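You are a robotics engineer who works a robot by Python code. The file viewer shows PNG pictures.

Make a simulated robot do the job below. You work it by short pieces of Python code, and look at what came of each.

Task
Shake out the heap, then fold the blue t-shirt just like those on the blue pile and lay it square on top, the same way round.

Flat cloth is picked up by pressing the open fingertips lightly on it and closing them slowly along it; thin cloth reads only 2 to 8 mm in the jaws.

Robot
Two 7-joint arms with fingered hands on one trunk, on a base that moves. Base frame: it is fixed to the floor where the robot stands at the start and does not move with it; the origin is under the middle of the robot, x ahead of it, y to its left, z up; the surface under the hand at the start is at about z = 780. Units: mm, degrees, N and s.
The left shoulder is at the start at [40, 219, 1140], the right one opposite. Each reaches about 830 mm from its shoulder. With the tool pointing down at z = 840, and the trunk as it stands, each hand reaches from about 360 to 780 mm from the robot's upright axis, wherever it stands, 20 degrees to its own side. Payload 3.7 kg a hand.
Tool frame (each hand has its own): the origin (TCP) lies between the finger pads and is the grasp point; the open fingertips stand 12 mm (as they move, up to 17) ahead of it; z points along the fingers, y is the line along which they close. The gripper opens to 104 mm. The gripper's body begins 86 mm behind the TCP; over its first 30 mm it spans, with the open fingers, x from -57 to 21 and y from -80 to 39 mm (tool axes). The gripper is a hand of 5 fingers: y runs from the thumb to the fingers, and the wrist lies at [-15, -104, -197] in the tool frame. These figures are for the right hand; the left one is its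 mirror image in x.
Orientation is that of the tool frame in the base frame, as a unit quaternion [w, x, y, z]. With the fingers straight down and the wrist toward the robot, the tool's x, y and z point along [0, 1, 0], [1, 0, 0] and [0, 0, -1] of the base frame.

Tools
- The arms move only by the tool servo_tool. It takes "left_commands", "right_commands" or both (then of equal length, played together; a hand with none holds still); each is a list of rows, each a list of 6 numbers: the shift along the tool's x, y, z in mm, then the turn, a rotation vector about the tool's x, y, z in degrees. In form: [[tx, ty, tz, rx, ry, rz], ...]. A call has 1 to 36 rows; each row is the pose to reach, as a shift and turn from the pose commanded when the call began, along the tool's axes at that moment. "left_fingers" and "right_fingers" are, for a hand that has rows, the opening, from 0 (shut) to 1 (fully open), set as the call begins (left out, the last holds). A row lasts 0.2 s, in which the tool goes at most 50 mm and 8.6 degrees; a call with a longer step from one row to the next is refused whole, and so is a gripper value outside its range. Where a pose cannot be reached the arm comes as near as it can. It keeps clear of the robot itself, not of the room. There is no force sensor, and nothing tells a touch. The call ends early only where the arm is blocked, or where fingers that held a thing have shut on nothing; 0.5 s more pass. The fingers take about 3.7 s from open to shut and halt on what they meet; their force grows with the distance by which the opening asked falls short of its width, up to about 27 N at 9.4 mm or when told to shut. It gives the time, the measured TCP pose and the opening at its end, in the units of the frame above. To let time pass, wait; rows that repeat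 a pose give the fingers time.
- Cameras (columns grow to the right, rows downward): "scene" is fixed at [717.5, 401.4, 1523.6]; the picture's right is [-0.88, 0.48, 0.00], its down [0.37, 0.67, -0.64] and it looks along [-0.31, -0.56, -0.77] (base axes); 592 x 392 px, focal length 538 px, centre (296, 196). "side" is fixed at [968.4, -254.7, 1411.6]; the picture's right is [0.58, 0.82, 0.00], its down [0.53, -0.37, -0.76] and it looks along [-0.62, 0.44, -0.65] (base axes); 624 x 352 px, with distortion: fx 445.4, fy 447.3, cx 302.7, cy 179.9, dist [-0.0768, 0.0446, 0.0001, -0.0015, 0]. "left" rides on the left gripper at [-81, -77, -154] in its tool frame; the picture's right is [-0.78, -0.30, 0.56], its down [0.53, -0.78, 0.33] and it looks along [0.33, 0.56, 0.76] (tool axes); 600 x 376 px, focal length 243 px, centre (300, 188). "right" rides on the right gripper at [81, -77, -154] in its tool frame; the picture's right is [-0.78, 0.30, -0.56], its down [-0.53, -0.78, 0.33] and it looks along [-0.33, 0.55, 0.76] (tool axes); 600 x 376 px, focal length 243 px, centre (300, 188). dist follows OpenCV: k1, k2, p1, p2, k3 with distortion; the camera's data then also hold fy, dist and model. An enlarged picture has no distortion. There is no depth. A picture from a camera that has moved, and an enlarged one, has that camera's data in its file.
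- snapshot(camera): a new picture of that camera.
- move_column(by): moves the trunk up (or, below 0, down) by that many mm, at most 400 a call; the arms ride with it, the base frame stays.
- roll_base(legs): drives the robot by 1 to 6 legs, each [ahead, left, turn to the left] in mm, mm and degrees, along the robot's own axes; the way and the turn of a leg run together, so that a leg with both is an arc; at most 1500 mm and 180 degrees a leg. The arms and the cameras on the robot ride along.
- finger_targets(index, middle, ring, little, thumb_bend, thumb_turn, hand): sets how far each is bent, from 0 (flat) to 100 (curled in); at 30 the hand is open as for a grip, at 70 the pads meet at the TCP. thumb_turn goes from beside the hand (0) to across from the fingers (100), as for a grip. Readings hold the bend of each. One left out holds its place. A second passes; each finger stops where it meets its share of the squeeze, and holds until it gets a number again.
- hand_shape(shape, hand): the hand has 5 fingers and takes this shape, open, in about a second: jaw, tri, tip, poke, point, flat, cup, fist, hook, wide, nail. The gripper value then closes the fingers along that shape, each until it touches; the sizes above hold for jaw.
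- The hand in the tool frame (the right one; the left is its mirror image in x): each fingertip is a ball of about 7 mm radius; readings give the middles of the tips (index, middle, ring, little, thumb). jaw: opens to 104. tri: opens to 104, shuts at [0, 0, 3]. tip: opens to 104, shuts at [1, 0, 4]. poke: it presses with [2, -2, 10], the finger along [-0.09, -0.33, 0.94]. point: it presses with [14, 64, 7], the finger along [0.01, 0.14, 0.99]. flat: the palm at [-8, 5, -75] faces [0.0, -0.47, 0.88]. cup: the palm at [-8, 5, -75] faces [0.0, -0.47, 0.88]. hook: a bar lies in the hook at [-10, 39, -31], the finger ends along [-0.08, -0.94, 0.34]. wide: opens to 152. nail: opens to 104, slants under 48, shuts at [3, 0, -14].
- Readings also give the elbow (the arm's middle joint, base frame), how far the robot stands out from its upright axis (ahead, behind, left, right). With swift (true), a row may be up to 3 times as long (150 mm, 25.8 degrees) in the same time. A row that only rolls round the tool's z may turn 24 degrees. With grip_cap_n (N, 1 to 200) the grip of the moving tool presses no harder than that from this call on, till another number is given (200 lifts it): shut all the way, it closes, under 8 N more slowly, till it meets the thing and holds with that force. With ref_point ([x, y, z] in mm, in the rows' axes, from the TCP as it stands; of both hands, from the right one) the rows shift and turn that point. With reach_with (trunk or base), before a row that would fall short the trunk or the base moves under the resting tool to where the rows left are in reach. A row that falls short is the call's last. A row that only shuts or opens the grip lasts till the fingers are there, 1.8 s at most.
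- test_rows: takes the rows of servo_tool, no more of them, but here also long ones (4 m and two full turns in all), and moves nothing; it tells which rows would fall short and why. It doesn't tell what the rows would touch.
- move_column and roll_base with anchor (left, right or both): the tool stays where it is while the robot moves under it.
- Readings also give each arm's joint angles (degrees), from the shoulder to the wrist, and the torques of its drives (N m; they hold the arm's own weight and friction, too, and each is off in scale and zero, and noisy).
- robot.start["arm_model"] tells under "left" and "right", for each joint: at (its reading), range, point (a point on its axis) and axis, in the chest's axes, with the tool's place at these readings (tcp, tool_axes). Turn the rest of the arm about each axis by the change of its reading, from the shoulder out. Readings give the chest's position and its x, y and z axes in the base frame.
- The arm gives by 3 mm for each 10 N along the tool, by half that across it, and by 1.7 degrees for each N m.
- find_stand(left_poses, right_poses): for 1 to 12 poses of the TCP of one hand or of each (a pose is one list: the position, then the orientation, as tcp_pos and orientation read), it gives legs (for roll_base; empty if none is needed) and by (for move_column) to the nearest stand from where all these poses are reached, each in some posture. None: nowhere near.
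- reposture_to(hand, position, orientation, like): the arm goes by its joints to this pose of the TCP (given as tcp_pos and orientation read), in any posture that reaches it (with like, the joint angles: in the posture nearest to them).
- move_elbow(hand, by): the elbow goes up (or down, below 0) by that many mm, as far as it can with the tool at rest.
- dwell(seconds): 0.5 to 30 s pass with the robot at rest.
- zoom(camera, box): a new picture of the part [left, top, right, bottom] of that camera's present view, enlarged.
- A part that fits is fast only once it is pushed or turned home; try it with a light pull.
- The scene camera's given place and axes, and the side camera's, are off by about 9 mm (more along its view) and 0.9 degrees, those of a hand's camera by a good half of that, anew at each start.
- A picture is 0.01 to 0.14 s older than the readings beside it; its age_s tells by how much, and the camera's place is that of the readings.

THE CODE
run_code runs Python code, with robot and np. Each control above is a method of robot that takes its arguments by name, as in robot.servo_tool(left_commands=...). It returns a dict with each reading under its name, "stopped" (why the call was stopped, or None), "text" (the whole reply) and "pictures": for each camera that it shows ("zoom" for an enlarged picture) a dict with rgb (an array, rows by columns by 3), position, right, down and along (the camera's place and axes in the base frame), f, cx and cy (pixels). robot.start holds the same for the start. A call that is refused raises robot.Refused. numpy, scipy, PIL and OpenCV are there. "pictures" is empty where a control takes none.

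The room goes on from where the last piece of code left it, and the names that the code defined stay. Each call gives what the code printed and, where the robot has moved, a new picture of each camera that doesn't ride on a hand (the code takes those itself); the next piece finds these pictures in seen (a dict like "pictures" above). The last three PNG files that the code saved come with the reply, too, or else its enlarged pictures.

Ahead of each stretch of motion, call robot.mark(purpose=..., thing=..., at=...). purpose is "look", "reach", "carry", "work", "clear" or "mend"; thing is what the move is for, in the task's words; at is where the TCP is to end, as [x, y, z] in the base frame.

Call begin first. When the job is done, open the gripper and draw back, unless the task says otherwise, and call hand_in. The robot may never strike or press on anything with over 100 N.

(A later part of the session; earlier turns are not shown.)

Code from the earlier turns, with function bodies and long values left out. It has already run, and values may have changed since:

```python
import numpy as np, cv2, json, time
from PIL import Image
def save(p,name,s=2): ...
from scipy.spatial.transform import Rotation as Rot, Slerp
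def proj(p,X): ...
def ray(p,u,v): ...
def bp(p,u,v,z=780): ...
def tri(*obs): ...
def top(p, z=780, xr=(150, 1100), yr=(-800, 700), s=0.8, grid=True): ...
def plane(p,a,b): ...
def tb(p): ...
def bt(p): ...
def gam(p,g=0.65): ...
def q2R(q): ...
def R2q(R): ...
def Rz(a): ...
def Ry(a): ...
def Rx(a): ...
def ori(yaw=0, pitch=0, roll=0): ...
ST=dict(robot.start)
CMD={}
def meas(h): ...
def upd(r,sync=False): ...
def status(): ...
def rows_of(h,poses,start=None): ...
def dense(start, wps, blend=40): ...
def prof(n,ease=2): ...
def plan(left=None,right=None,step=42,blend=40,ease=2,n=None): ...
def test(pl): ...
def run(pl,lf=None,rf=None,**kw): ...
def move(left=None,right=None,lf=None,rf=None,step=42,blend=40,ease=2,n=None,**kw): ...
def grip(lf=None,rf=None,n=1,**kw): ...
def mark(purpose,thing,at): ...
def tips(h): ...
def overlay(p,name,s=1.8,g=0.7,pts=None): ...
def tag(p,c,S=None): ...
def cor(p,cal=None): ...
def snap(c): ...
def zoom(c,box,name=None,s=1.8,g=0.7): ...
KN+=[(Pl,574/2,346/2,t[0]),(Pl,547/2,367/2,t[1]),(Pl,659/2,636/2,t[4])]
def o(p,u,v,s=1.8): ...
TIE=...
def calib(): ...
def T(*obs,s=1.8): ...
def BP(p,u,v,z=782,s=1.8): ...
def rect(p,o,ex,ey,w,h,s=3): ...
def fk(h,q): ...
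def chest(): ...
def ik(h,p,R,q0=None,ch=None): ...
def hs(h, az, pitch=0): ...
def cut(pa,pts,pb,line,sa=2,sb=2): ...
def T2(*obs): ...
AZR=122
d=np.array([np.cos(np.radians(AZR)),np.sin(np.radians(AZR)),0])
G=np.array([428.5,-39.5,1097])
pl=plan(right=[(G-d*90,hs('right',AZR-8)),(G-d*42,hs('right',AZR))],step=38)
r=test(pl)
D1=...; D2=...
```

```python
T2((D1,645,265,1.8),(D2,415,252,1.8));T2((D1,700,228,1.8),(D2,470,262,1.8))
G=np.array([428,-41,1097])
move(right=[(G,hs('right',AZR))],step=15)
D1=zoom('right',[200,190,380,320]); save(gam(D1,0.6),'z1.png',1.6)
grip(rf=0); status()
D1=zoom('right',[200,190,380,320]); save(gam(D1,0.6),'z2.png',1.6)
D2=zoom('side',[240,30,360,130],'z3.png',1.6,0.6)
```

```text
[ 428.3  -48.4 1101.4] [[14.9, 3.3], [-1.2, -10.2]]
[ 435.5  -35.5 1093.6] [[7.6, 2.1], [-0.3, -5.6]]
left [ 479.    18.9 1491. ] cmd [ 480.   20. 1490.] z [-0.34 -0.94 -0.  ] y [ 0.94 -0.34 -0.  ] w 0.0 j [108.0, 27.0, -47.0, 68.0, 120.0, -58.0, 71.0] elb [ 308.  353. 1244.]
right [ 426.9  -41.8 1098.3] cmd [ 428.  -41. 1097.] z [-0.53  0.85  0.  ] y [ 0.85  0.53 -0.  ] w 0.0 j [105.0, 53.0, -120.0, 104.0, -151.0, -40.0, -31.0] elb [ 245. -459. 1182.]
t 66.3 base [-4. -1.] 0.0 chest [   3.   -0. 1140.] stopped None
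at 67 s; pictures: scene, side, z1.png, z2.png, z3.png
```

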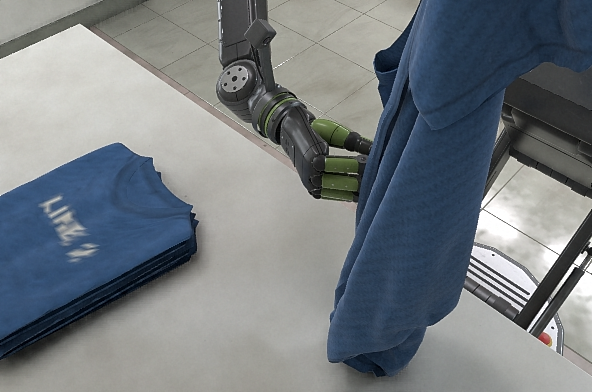

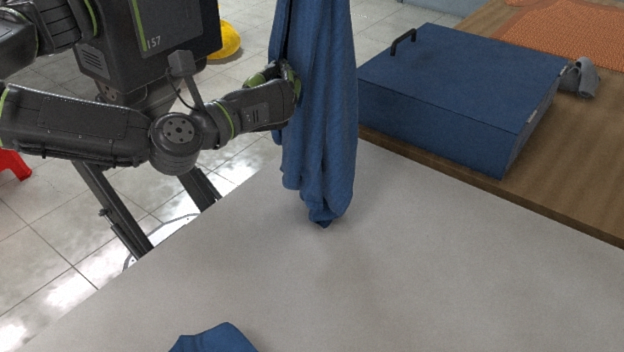

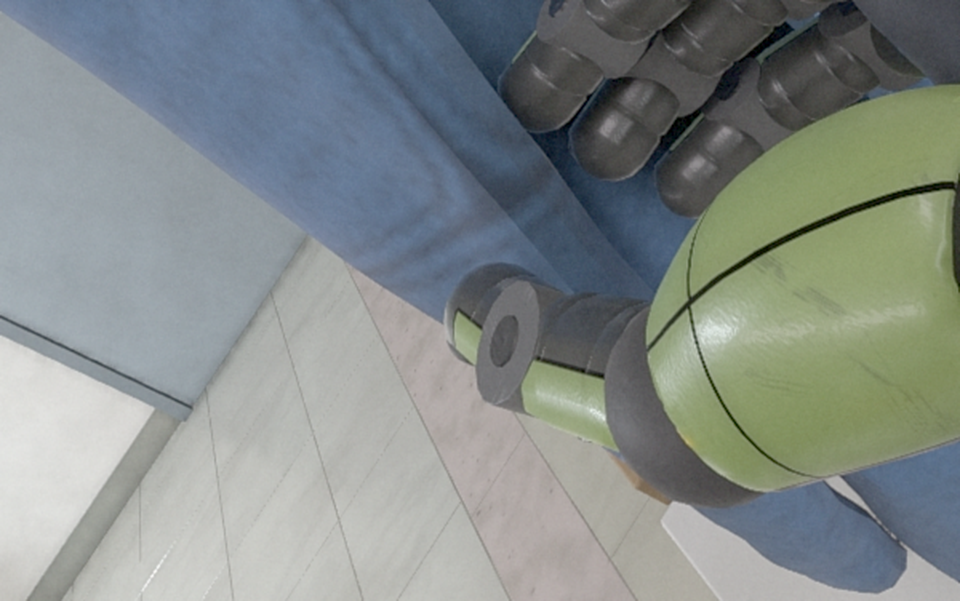

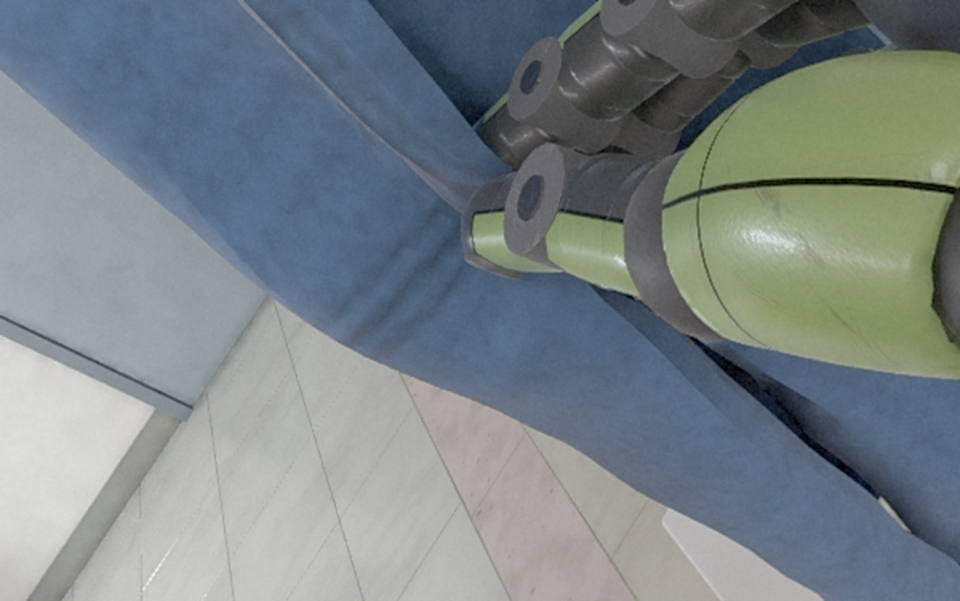

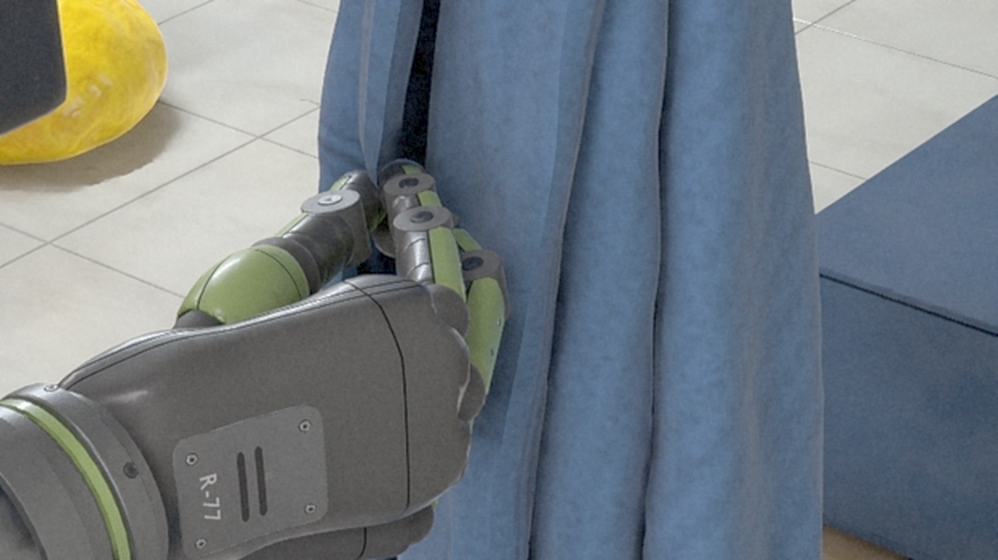

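```python
E1=zoom('side',[40,0,260,290],'z1.png',2.2,0.5)
E2=zoom('scene',[440,60,592,392],'z2.png',2.2,0.5)
a=top(cor(TIE[0][0][2][0]),z=250) if False else None
Pr0=KN[5][0]; Pl0=KN[6][0]
T2((Pl0,1070,702,2),(Pr0,148,727,2))
im=np.concatenate([cv2.resize(gam(Pl0,0.5)[296:376,460:600],None,fx=4.5,fy=4.5,interpolation=cv2.INTER_CUBIC),cv2.resize(gam(Pr0,0.5)[296:376,0:140],None,fx=4.5,fy=4.5,interpolation=cv2.INTER_CUBIC)],1)
im2=cv2.resize(gam(Pl0,0.5)[70:220,230:380],None,fx=4,fy=4,interpolation=cv2.INTER_CUBIC)
o_=np.zeros((im.shape[0]+im2.shape[0],im.shape[1],3),np.uint8); o_[:im.shape[0]]=im; o_[im.shape[0]:,:im2.shape[1]]=im2
Image.fromarray(o_).save('z3.png')
```

```text
[ 4594.7   933.3 25021. ] [[nan, nan], [nan, nan]]
at 67 s; pictures: z1.png, z2.png, z3.png
```

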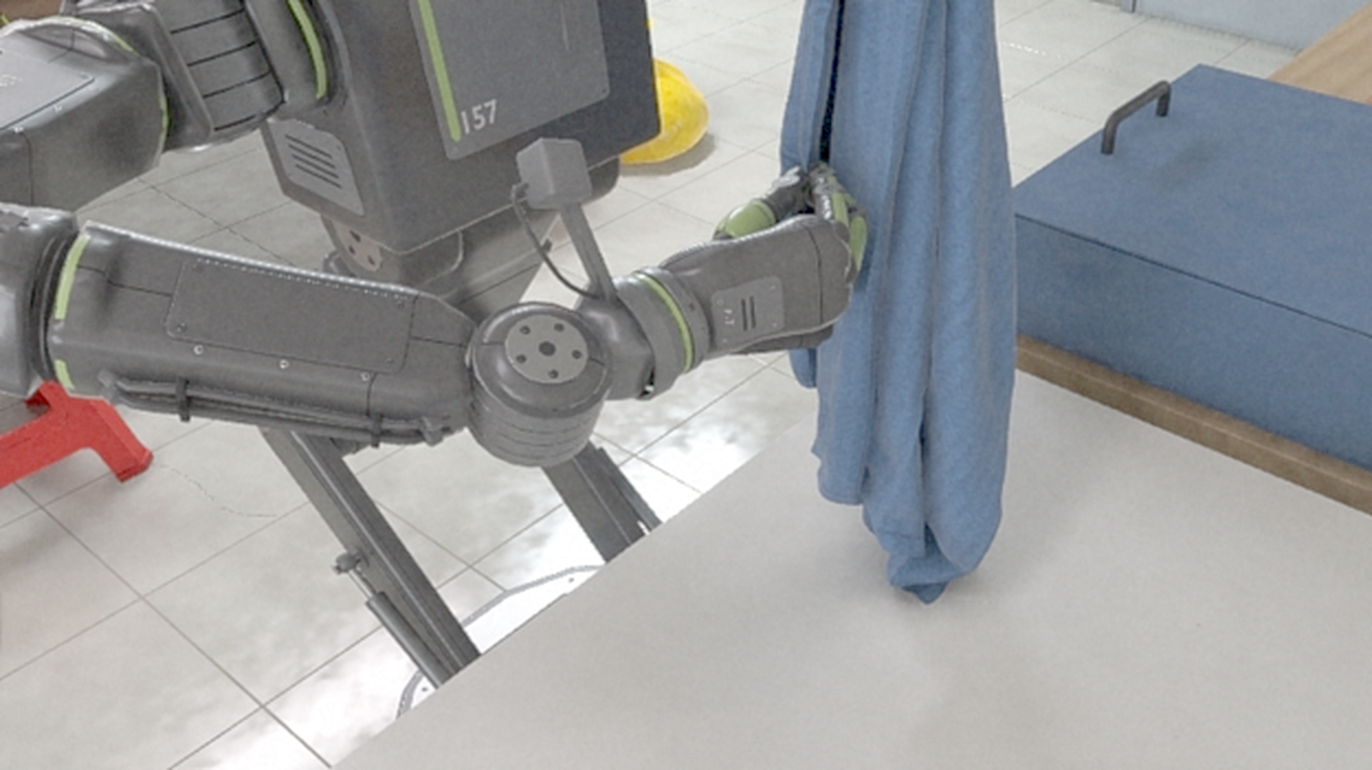

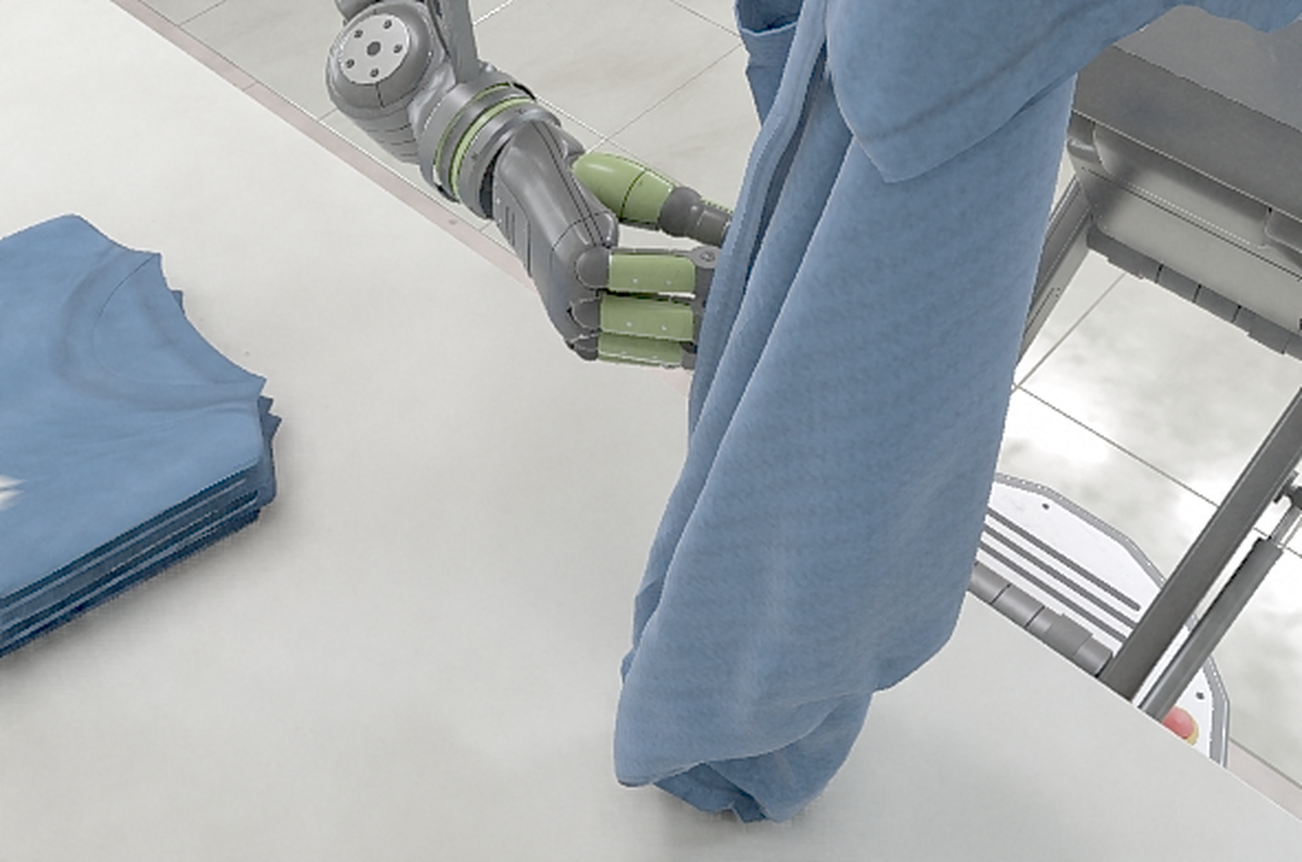

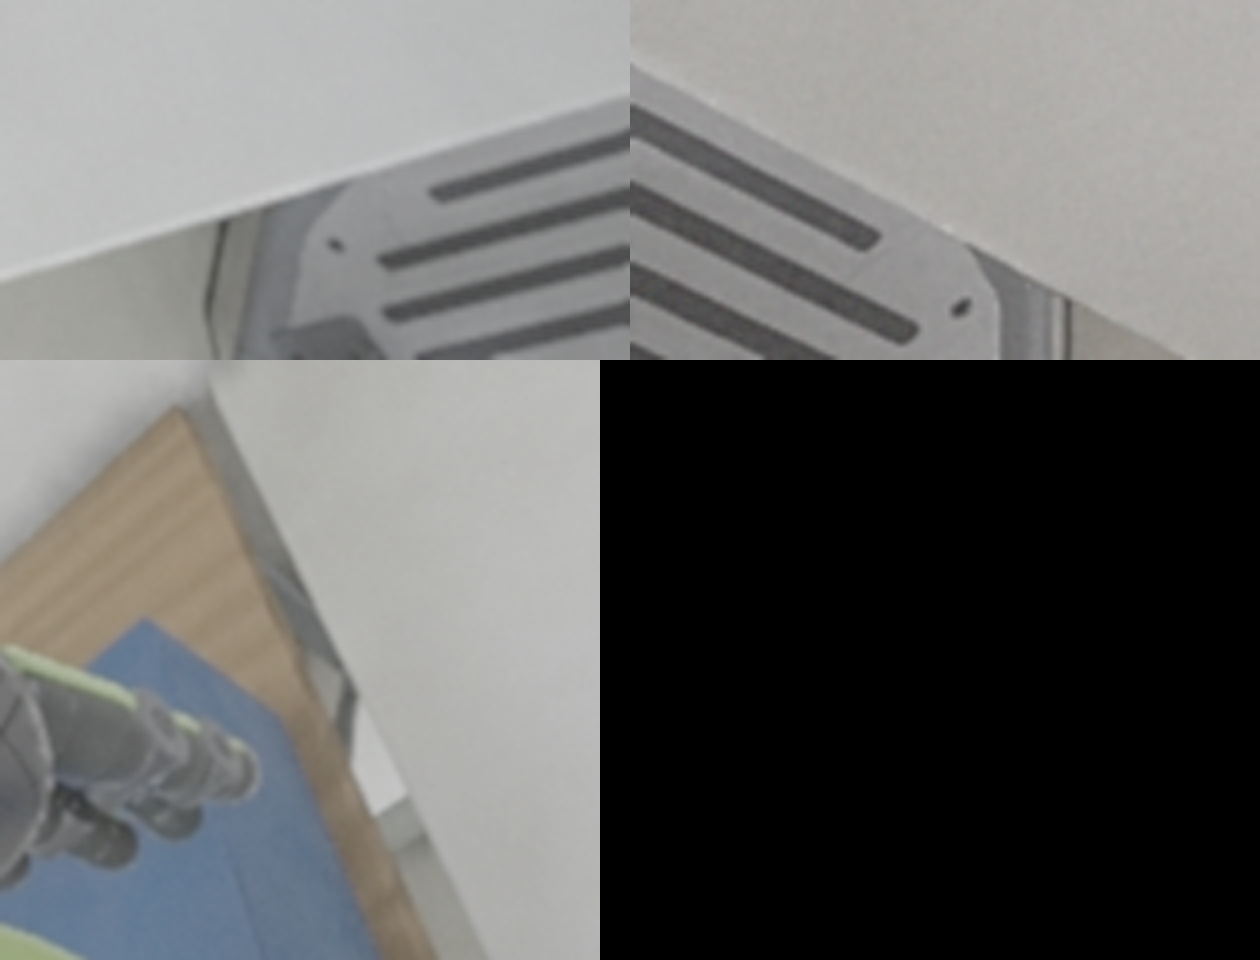

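```python
def sym(a,b):
    rs=[]
    for (p,u,v,s),m in((a,1),(b,-1)):
        p=cor(p); o_=bt(p['position'])*[1,m,1]; d=bt(ray(p,u/s,v/s))*[1,m,1]; rs.append((o_,d))
    A=np.zeros((3,3));bb=np.zeros(3)
    for o_,d in rs: M=np.eye(3)-np.outer(d,d);A+=M;bb+=M@o_
    X=np.linalg.solve(A,bb); print(X.round(),[round(np.linalg.norm(np.cross(X-o_,d)),1) for o_,d in rs]); return X
sym((E1,658,135,2.2),(E1,405,250,2.2))
X=sym((Pl0,460+335/4.5,296+244/4.5,1),(Pr0,(962-630)/4.5,296+307/4.5,1))
for u,v in[(350,180),(300,240),(245,300),(208,310),(222,220),(215,355)]:
    print([BP(Pl0,460+u/4.5,296+v/4.5,z,1).round().tolist() for z in(X[2],100,40)])
for u,v in[(1000,475),(1120,540),(1210,660),(1228,720),(1225,765)]: print('back',BP(E2,u,v,X[2],2.2).round())
print('under',[BP(Pl0,230+u/4,70+(v-360)/4,0,1).round().tolist() for u,v in[(380,815),(355,700),(410,795)]])
```

```text
[101. 130. 982.] [np.float64(0.1), np.float64(0.1)]
[156. 122.  69.] [np.float64(0.1), np.float64(0.1)]
[[186.0, 89.0, 69.0], [190.0, 91.0, 100.0], [181.0, 88.0, 40.0]]
[[163.0, 139.0, 69.0], [168.0, 139.0, 100.0], [158.0, 138.0, 40.0]]
[[140.0, 192.0, 69.0], [146.0, 191.0, 100.0], [135.0, 192.0, 40.0]]
[[140.0, 216.0, 69.0], [146.0, 215.0, 100.0], [135.0, 218.0, 40.0]]
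[[185.0, 174.0, 69.0], [190.0, 174.0, 100.0], [181.0, 174.0, 40.0]]
[[116.0, 229.0, 69.0], [123.0, 227.0, 100.0], [110.0, 231.0, 40.0]]
back [-369. -132.   69.]
back [-385.   27.   69.]
back [-308.  184.   69.]
back [-252.  233.   69.]
back [-200.  255.   69.]
under [[1148.0, 527.0, 0.0], [1361.0, 483.0, 0.0], [1148.0, 471.0, 0.0]]
at 67 s; pictures: none, as the robot has not moved
```

```python
plL=[([480,195,1520],ori(-10,55))]
plR=[([420,-130,1200],Rot.from_matrix(hs('right',122)).__mul__(Rot.from_rotvec(0.3*Rot.from_matrix(hs('right',122).T@ori(10,55)).as_rotvec())).as_matrix()),([480,-205,1520],ori(10,55))]
pl=plan(left=plL,right=plR,blend=120,step=40); r=test(pl)
print([round(np.linalg.norm(a[0]-b[0])) for a,b in zip(pl['left'],pl['right'])])
if 'every row' in r['text']:
    mark('work','blue t-shirt',[480,-205,1520])
    run(pl); status(); time.sleep(2)
    Pr=snap('right'); save(gam(Pr,0.7),'z3.png',1.8)
    Pl=snap('left'); save(gam(Pl,0.7),'z2.png',1.8)
```

```text
19 rows: right hand would fall short: row 6, 7, 8, 9, 10, 11, 12, 13, 14, 15, 16, 17, 18, 19 (row 6: joint 3, 5 at its end (1 is at the shoulder); short by 15.0 mm and 4.0 degrees; another posture of the arm reaches the last pose; with reach_with the robot looks for a place from which the rows are in reach)
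left fingertips at the last pose, as now bent (base frame): [[405.0, 318.0, 1520.0], [408.0, 338.0, 1522.0], [399.0, 352.0, 1521.0], [388.0, 365.0, 1530.0], [400.0, 329.0, 1515.0]]
right fingertips at the last pose, as now bent (base frame): [[523.0, -47.0, 1524.0], [529.0, -60.0, 1521.0], [532.0, -82.0, 1520.0], [530.0, -100.0, 1528.0], [518.0, -54.0, 1515.0]]
[397, 389, 379, 371, 363, 356, 350, 345, 340, 337, 336, 337, 342, 349, 359, 370, 384, 395, 400]
at 67 s; pictures: scene, side
```

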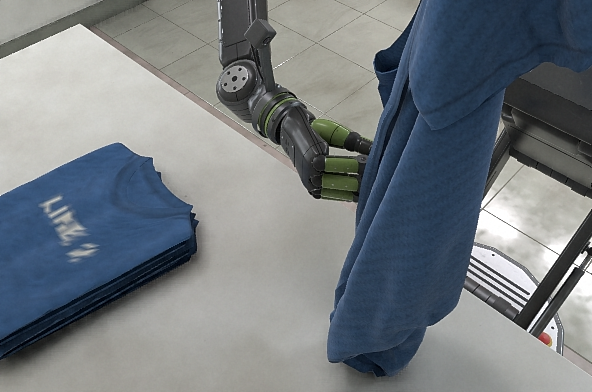

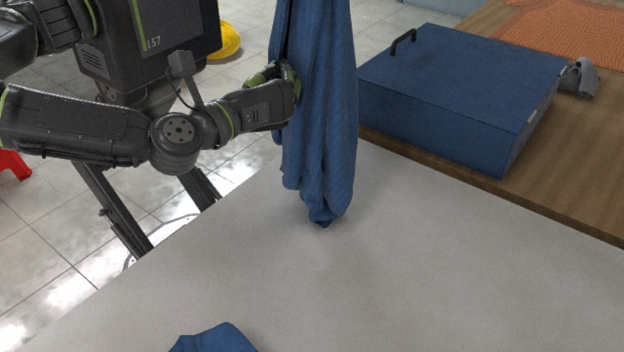

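```python
def jpath(h,qa,qb,n=10):
    c,C=chest(); out=[]
    for t in np.linspace(0,1,n+1)[1:]:
        p,R,_=fk(h,np.array(qa)*(1-t)+np.array(qb)*t); out.append((C@p+c,C@R))
    return out
tgt=(np.array([480,-205,1520.]),ori(10,55))
qb,e,_=ik('right',*tgt,[114,35,-55,94,-135,68,-130]); print(qb.round(),e)
w=jpath('right',ST['right_joint angles'],qb)
for p,R in w: print(p.round(),R[:,2].round(2),R[:,1].round(2))
w[-1]=tgt
pl=plan(left=plL,right=w,blend=40,step=40); r=test(pl)
print([round(np.linalg.norm(a[0]-b[0])) for a,b in zip(pl['left'],pl['right'])])
```

```text
[ 126.   40.  -50.   88. -121.   80. -146.] 0.004909566123915416
[ 474.  -30. 1144.] [-0.34  0.93 -0.16] [0.9  0.37 0.23]
[ 518.  -26. 1197.] [-0.11  0.96 -0.26] [0.87 0.22 0.44]
[ 552.  -32. 1256.] [ 0.13  0.94 -0.32] [0.79 0.1  0.6 ]
[ 574.  -47. 1316.] [ 0.35  0.87 -0.34] [0.69 0.   0.72]
[ 585.  -69. 1372.] [ 0.54  0.76 -0.35] [ 0.59 -0.05  0.8 ]
[ 583.  -95. 1422.] [ 0.68  0.63 -0.36] [ 0.52 -0.08  0.85]
[ 570. -124. 1462.] [ 0.78  0.5  -0.39] [ 0.48 -0.07  0.87]
[ 547. -153. 1492.] [ 0.82  0.36 -0.44] [ 0.48 -0.04  0.87]
[ 517. -180. 1511.] [ 0.83  0.24 -0.5 ] [0.51 0.01 0.86]
[ 480. -205. 1520.] [ 0.81  0.14 -0.57] [0.56 0.1  0.82]
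21 rows: every row is in reach
left fingertips at the last pose, as now bent (base frame): [[405.0, 318.0, 1520.0], [408.0, 338.0, 1522.0], [399.0, 352.0, 1521.0], [388.0, 365.0, 1530.0], [400.0, 329.0, 1515.0]]
right fingertips at the last pose, as now bent (base frame): [[523.0, -47.0, 1524.0], [529.0, -60.0, 1521.0], [532.0, -82.0, 1520.0], [530.0, -100.0, 1528.0], [518.0, -54.0, 1515.0]]
[396, 386, 371, 356, 341, 327, 312, 298, 286, 276, 268, 264, 264, 270, 281, 298, 319, 344, 372, 390, 400]
at 67 s; pictures: scene, side
```

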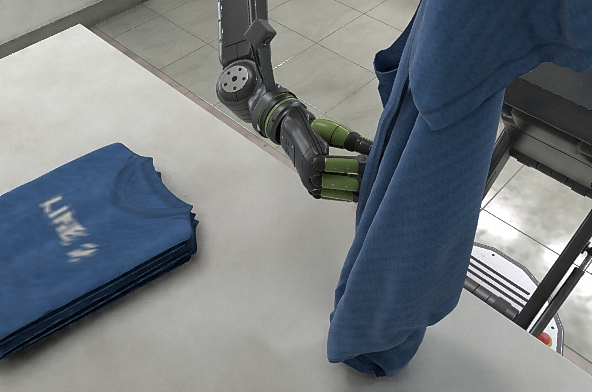

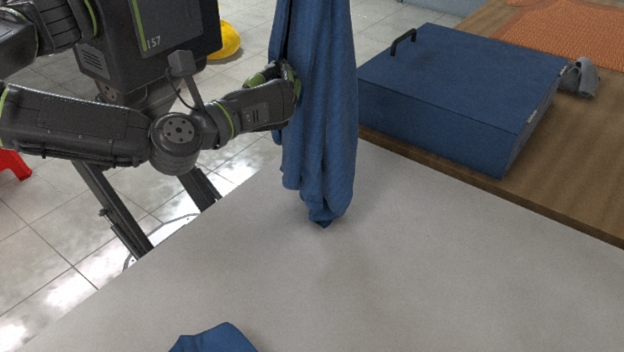

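```python
off=[(-15,-45),(-35,-75),(-50,-90),(-60,-90),(-60,-85),(-55,-70),(-45,-55),(-30,-35),(-15,-18),(0,0)]
w2=[(p+[a,b,0],R) for (p,R),(a,b) in zip(w,off)]
pl=plan(left=plL,right=w2,blend=40,step=40); r=test(pl)
print([round(np.linalg.norm(a[0]-b[0])) for a,b in zip(pl['left'],pl['right'])])
if 'every row' in r['text']:
    mark('work','blue t-shirt',[480,-205,1520])
    run(pl); status(); time.sleep(2)
    Pr=snap('right'); save(gam(Pr,0.7),'z3.png',1.8)
    Pl=snap('left'); save(gam(Pl,0.7),'z2.png',1.8)
```

```text
21 rows: every row is in reach
left fingertips at the last pose, as now bent (base frame): [[405.0, 318.0, 1520.0], [408.0, 338.0, 1522.0], [399.0, 352.0, 1521.0], [388.0, 365.0, 1530.0], [400.0, 329.0, 1515.0]]
right fingertips at the last pose, as now bent (base frame): [[523.0, -47.0, 1524.0], [529.0, -60.0, 1521.0], [532.0, -82.0, 1520.0], [530.0, -100.0, 1528.0], [518.0, -54.0, 1515.0]]
[397, 389, 379, 369, 360, 351, 343, 335, 328, 322, 318, 317, 319, 324, 331, 343, 356, 370, 385, 395, 400]
left [ 478.4  193.5 1521.4] cmd [ 480.  195. 1520.] z [ 0.81 -0.14 -0.57] y [ 0.56 -0.1   0.82] w 0.0 j [138.0, 44.0, -70.0, 88.0, 68.0, -71.0, 41.0] elb [ 195.  425. 1326.]
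right [ 479.  -206.5 1520.8] cmd [ 480. -205. 1520.] z [ 0.81  0.14 -0.57] y [0.56 0.1  0.82] w 0.0 j [155.0, 47.0, -95.0, 88.0, -101.0, 58.0, -137.0] elb [ 142. -437. 1349.]
t 72.2 base [-4. -1.] 0.0 chest [ 1.000e+00 -0.000e+00  1.139e+03] stopped None
at 75 s; pictures: scene, side, z3.png, z2.png
```

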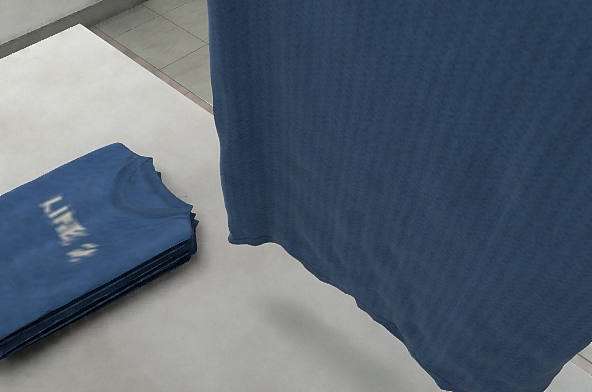

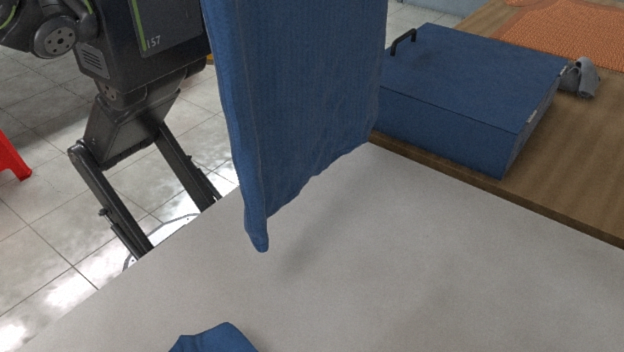

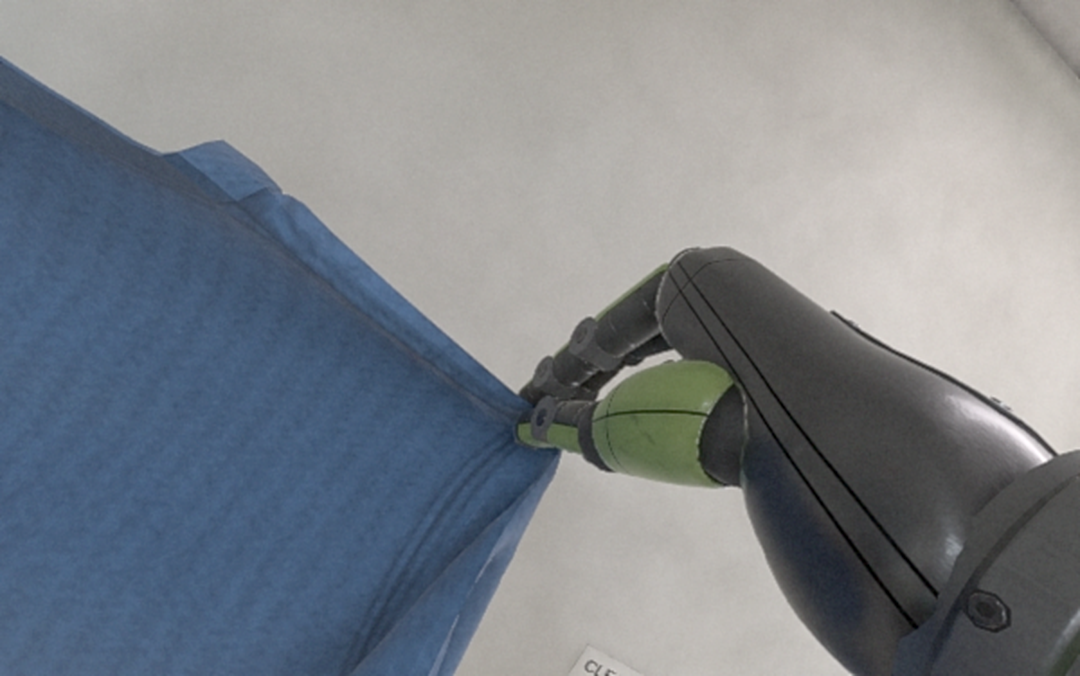

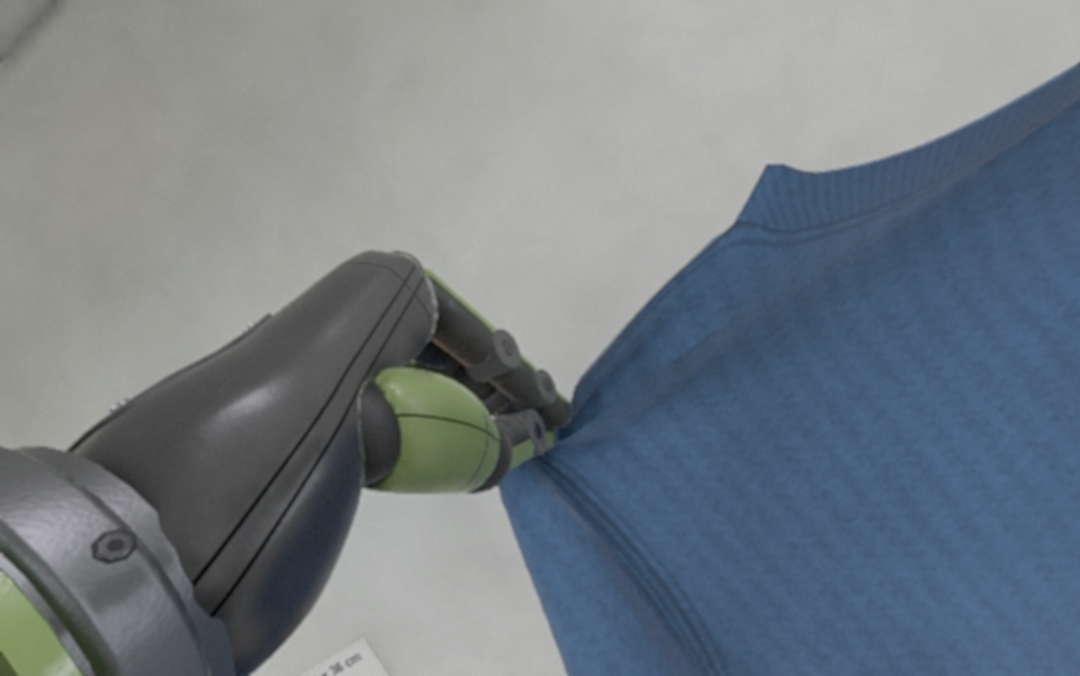

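```python
S1=snap('scene');S2=snap('side')
T2((S1,230,240,1),(S2,263,251,1))
for p,u,v in[(S2,370,141),(S2,320,171),(S1,357,305),(S1,445,388),(S1,275,243),(S2,270,215)]:
    p=cor(p); d=bt(ray(p,u,v));o_=bt(p['position']); print((o_+d*(485-o_[0])/d[0]).round())
Zx=zoom('left',[140,330,260,376],'z1.png',1.5)
Zy=zoom('scene',[190,0,592,392],'z2.png',2,0.6)
Zz=zoom('side',[180,0,420,270],'z3.png',2,0.6)
```

```text
[ 536.3 -215.8  901.7] [[0.6, -0.9], [0.8, 0.6]]
[485. 178. 861.]
[485.  -4. 895.]
[485. -23. 886.]
[485. 123. 858.]
[ 485. -178.  877.]
[ 485. -144.  891.]
at 76 s; pictures: z1.png, z2.png, z3.png
```

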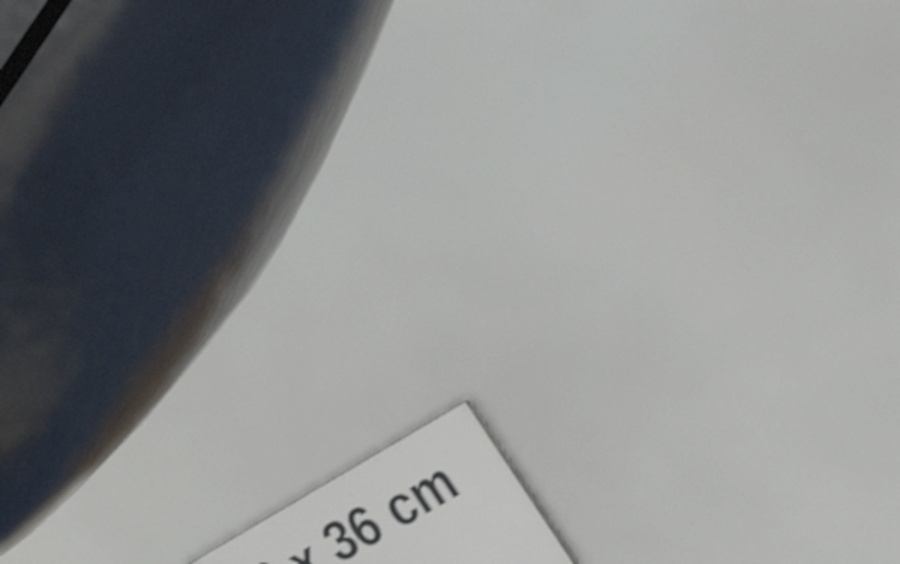

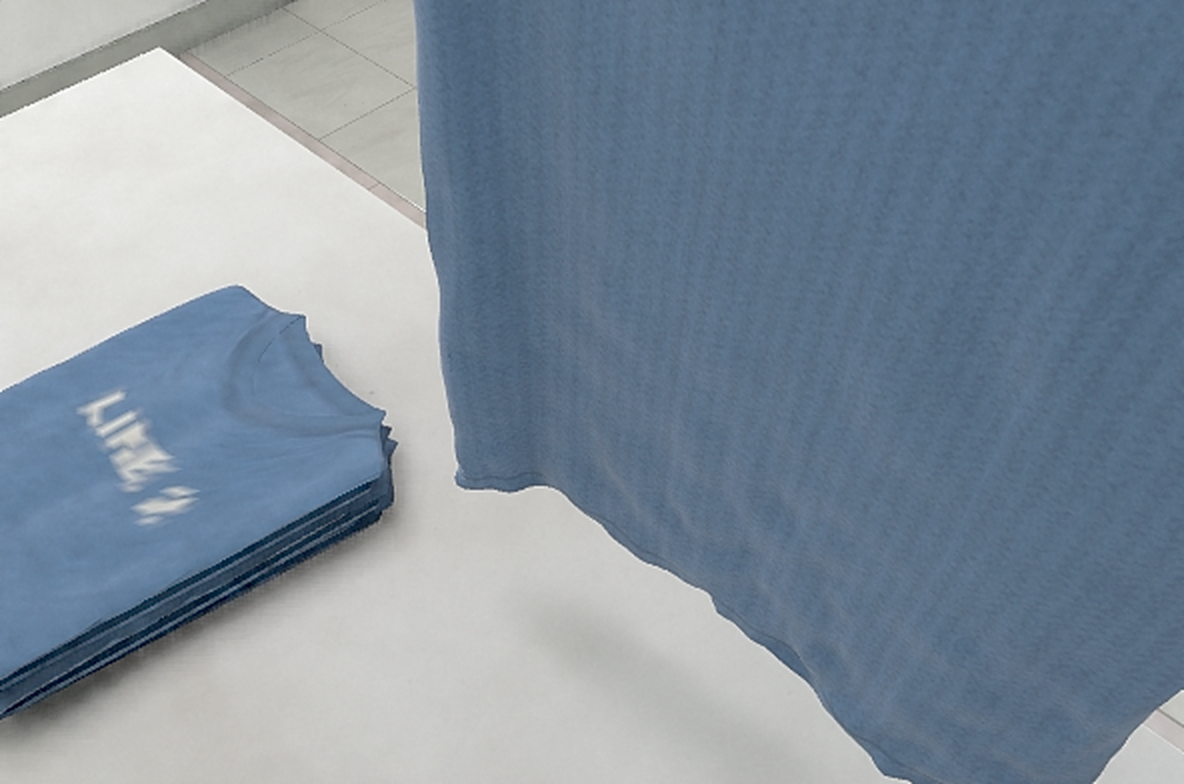

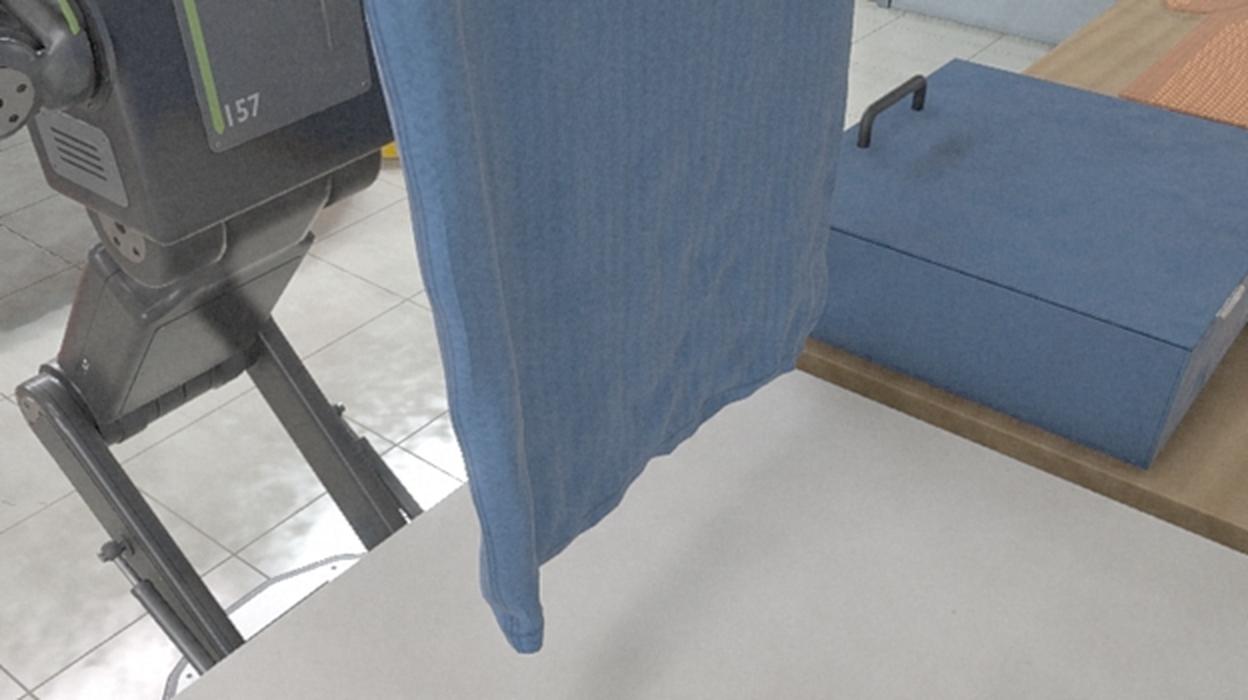

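```python
seq=[(30,55),(-30,-55),(45,55),(-35,-55),(40,45),(-15,-30),(0,0),(0,0)]
pl={h:[(CMD[h][0]+[a,0,b],CMD[h][1]) for a,b in seq] for h in('left','right')}
mark('work','blue t-shirt',CMD['right'][0])
run(pl,swift=True); status(); time.sleep(2.5)
Pr=snap('right'); save(gam(Pr,0.7),'z3.png',1.5)
Pl=snap('left'); save(gam(Pl,0.7),'z2.png',1.5)
```

```text
left [ 478.1  193.5 1521. ] cmd [ 480.  195. 1520.] z [ 0.8  -0.14 -0.58] y [ 0.57 -0.1   0.82] w 0.0 j [138.0, 43.0, -69.0, 88.0, 67.0, -71.0, 40.0] elb [ 197.  424. 1325.]
right [ 478.7 -206.  1521.2] cmd [ 480. -205. 1520.] z [ 0.81  0.14 -0.57] y [0.56 0.1  0.82] w 0.0 j [149.0, 47.0, -86.0, 88.0, -104.0, 63.0, -138.0] elb [ 159. -437. 1339.]
t 79.5 base [-4. -1.] 0.0 chest [   2.   -0. 1139.] stopped None
at 83 s; pictures: scene, side, z3.png, z2.png
```

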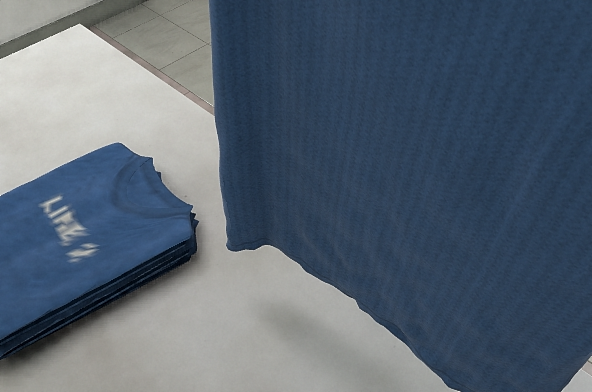

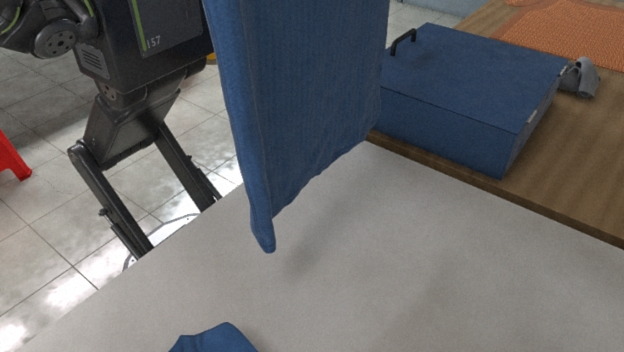

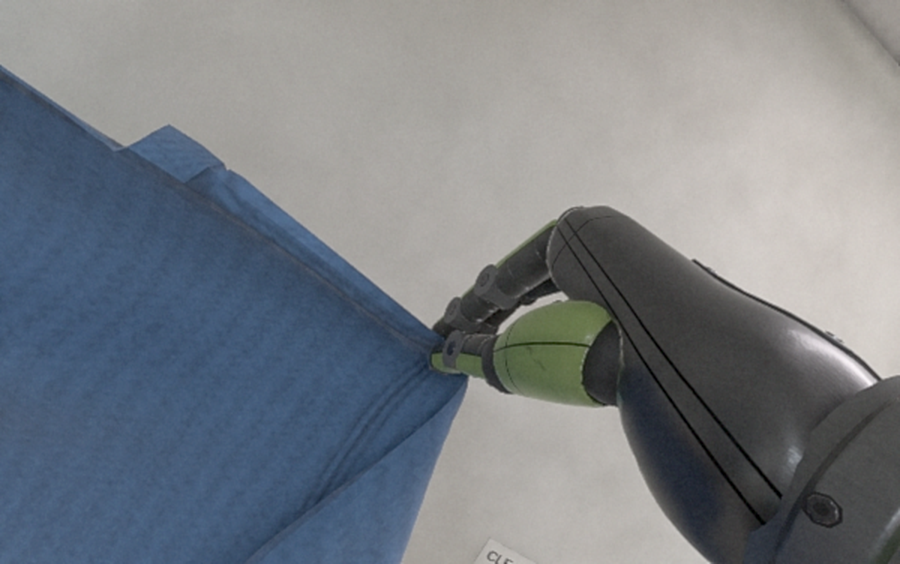

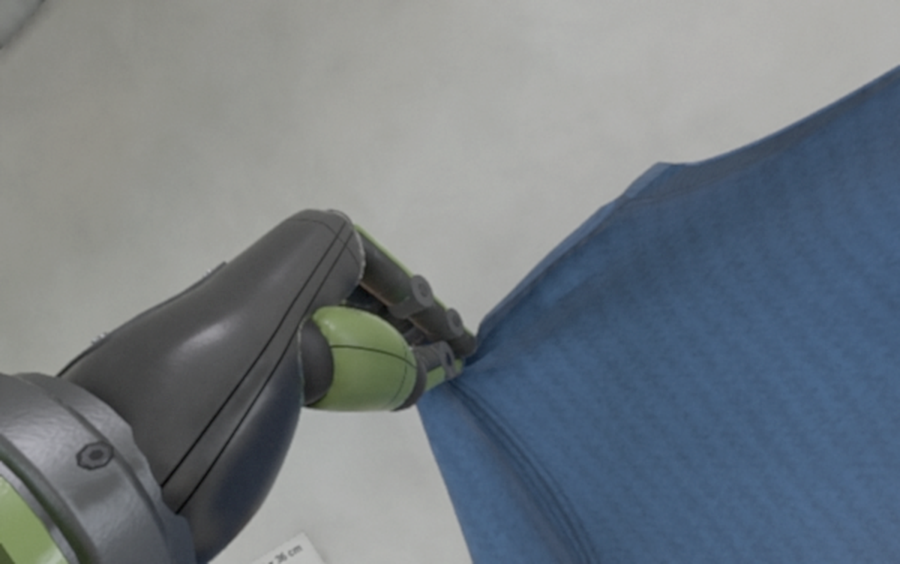

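```python
def both(u,z,pitch,vc=-5,half=200,yaw=5):
    return dict(left=(np.array([u,vc+half,z],float),ori(-yaw,pitch)),right=(np.array([u,vc-half,z],float),ori(yaw,pitch)))
def path(*ws): return {h:[w[h] for w in ws] for h in ws[0]}
mark('carry','blue t-shirt',[230,-205,1100])
r=robot.roll_base(legs=[[-100,-50,0]]); upd(r,True); status()
pl=plan(**path(both(235,1470,40),both(225,1100,12)),blend=80,step=40); r=test(pl)
if 'every row' in r['text']:
    run(pl); status(); time.sleep(2)
    Pr=snap('right'); save(gam(Pr,0.7),'z3.png',1.5)
    Pl=snap('left'); save(gam(Pl,0.7),'z2.png',1.5)
```

```text
left [ 374.8  141.5 1521.6] cmd [ 374.8  141.5 1521.6] z [ 0.81 -0.14 -0.57] y [ 0.57 -0.1   0.82] w 0.0 j [138.0, 43.0, -69.0, 88.0, 67.0, -71.0, 40.0] elb [  96.  372. 1325.]
right [ 374.8 -258.7 1521.7] cmd [ 374.8 -258.7 1521.7] z [ 0.81  0.14 -0.57] y [0.57 0.1  0.82] w 0.0 j [149.0, 47.0, -86.0, 88.0, -105.0, 62.0, -138.0] elb [  57. -488. 1339.]
t 84.7 base [-104.  -52.] 0.5 chest [-102.  -52. 1139.] stopped None
15 rows: left hand would fall short: row 13, 14, 15 (row 13: joint 4 at its end (1 is at the shoulder); short by 11.0 mm and 1.0 degrees; the last pose is in reach with the trunk moved by -50.0 mm; with reach_with the robot looks for a place from which the rows are in reach)
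right hand would fall short: row 13, 14, 15 (row 13: joint 4 at its end (1 is at the shoulder); short by 21.0 mm and 1.0 degrees; the last pose is in reach with the trunk moved by -50.0 mm; with reach_with the robot looks for a place from which the rows are in reach)
left fingertips at the last pose, as now bent (base frame): [[161.0, 247.0, 1097.0], [164.0, 267.0, 1095.0], [154.0, 280.0, 1099.0], [150.0, 294.0, 1112.0], [155.0,
at 85 s; pictures: scene, side
```

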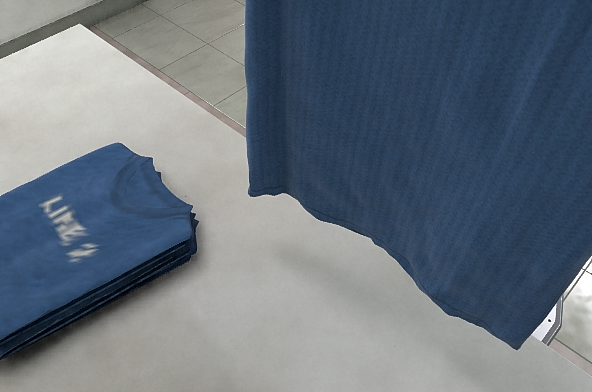

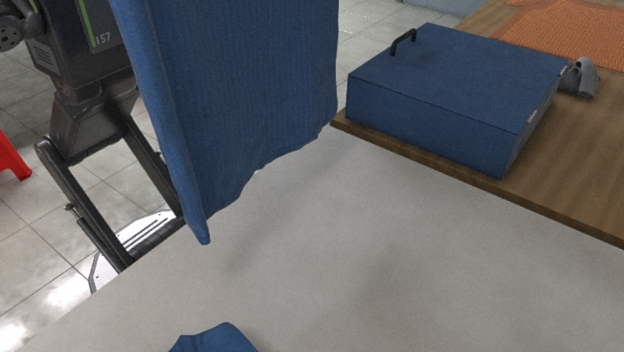

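```python
pl=plan(**path(both(235,1470,40),both(235,1200,5),both(330,1080,5),both(430,1000,10)),blend=80,step=40); r=test(pl)
if 'every row' in r['text']:
    run(pl); status(); time.sleep(1)
    Pr=snap('right'); save(gam(Pr,0.7),'z3.png',1.5)
    Pl=snap('left'); save(gam(Pl,0.7),'z2.png',1.5)
```

```text
20 rows: every row is in reach
left fingertips at the last pose, as now bent (base frame): [[357.0, 307.0, 997.0], [359.0, 328.0, 995.0], [350.0, 340.0, 999.0], [347.0, 354.0, 1012.0], [351.0, 317.0, 996.0]]
right fingertips at the last pose, as now bent (base frame): [[478.0, -59.0, 995.0], [481.0, -73.0, 995.0], [484.0, -95.0, 998.0], [489.0, -109.0, 1011.0], [469.0, -67.0, 994.0]]
left [431.1 195.9 999.3] cmd [ 430.  195. 1000.] z [ 0.17 -0.02 -0.99] y [ 0.98 -0.08  0.17] w 0.0 j [99.0, 62.0, -94.0, 115.0, 58.0, -62.0, 56.0] elb [  99.  441. 1165.]
right [ 432.3 -203.4  998.9] cmd [ 430. -205. 1000.] z [ 0.17  0.01 -0.99] y [0.98 0.09 0.17] w 0.0 j [108.0, 48.0, -104.0, 116.0, -125.0, 65.0, -106.0] elb [ 159. -490. 1204.]
t 92.5 base [-104.  -52.] 0.5 chest [ -99.  -50. 1139.] stopped None
at 94 s; pictures: scene, side, z3.png, z2.png
```

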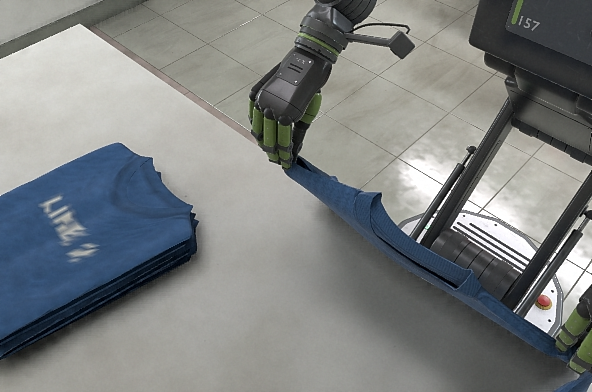

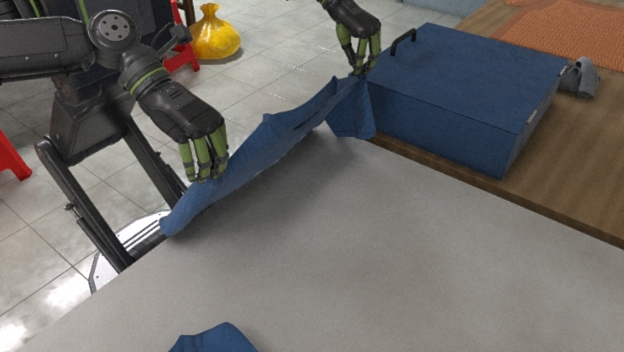

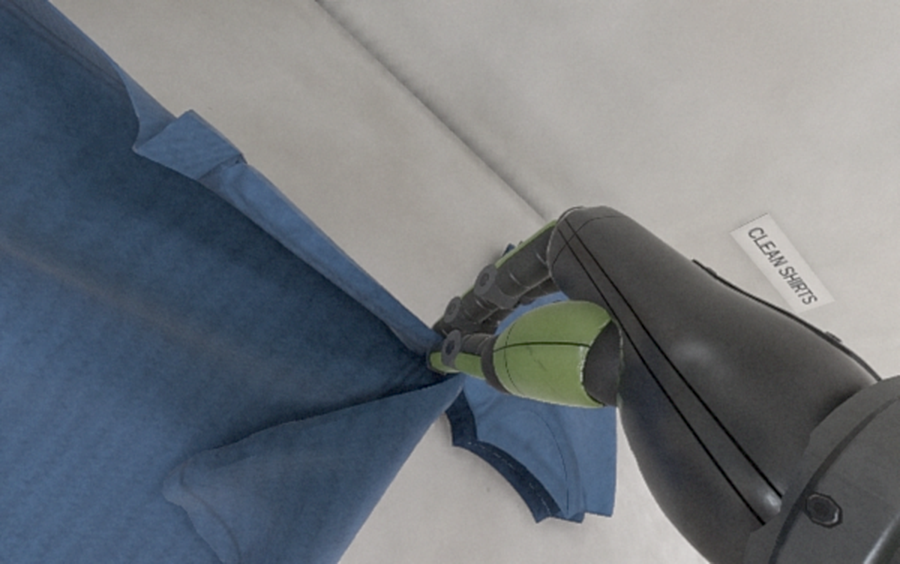

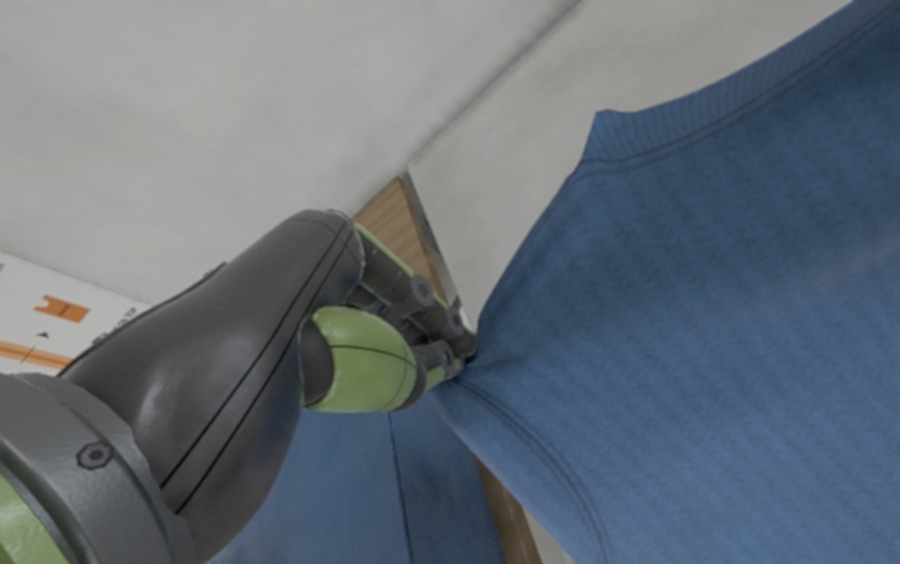

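```python
Zz=zoom('side',[260,40,420,170],'z3.png',1.8,0.6)
Zy=zoom('side',[140,90,330,250],'z2.png',1.8,0.6)
```

```text
at 95 s; pictures: z3.png, z2.png
```

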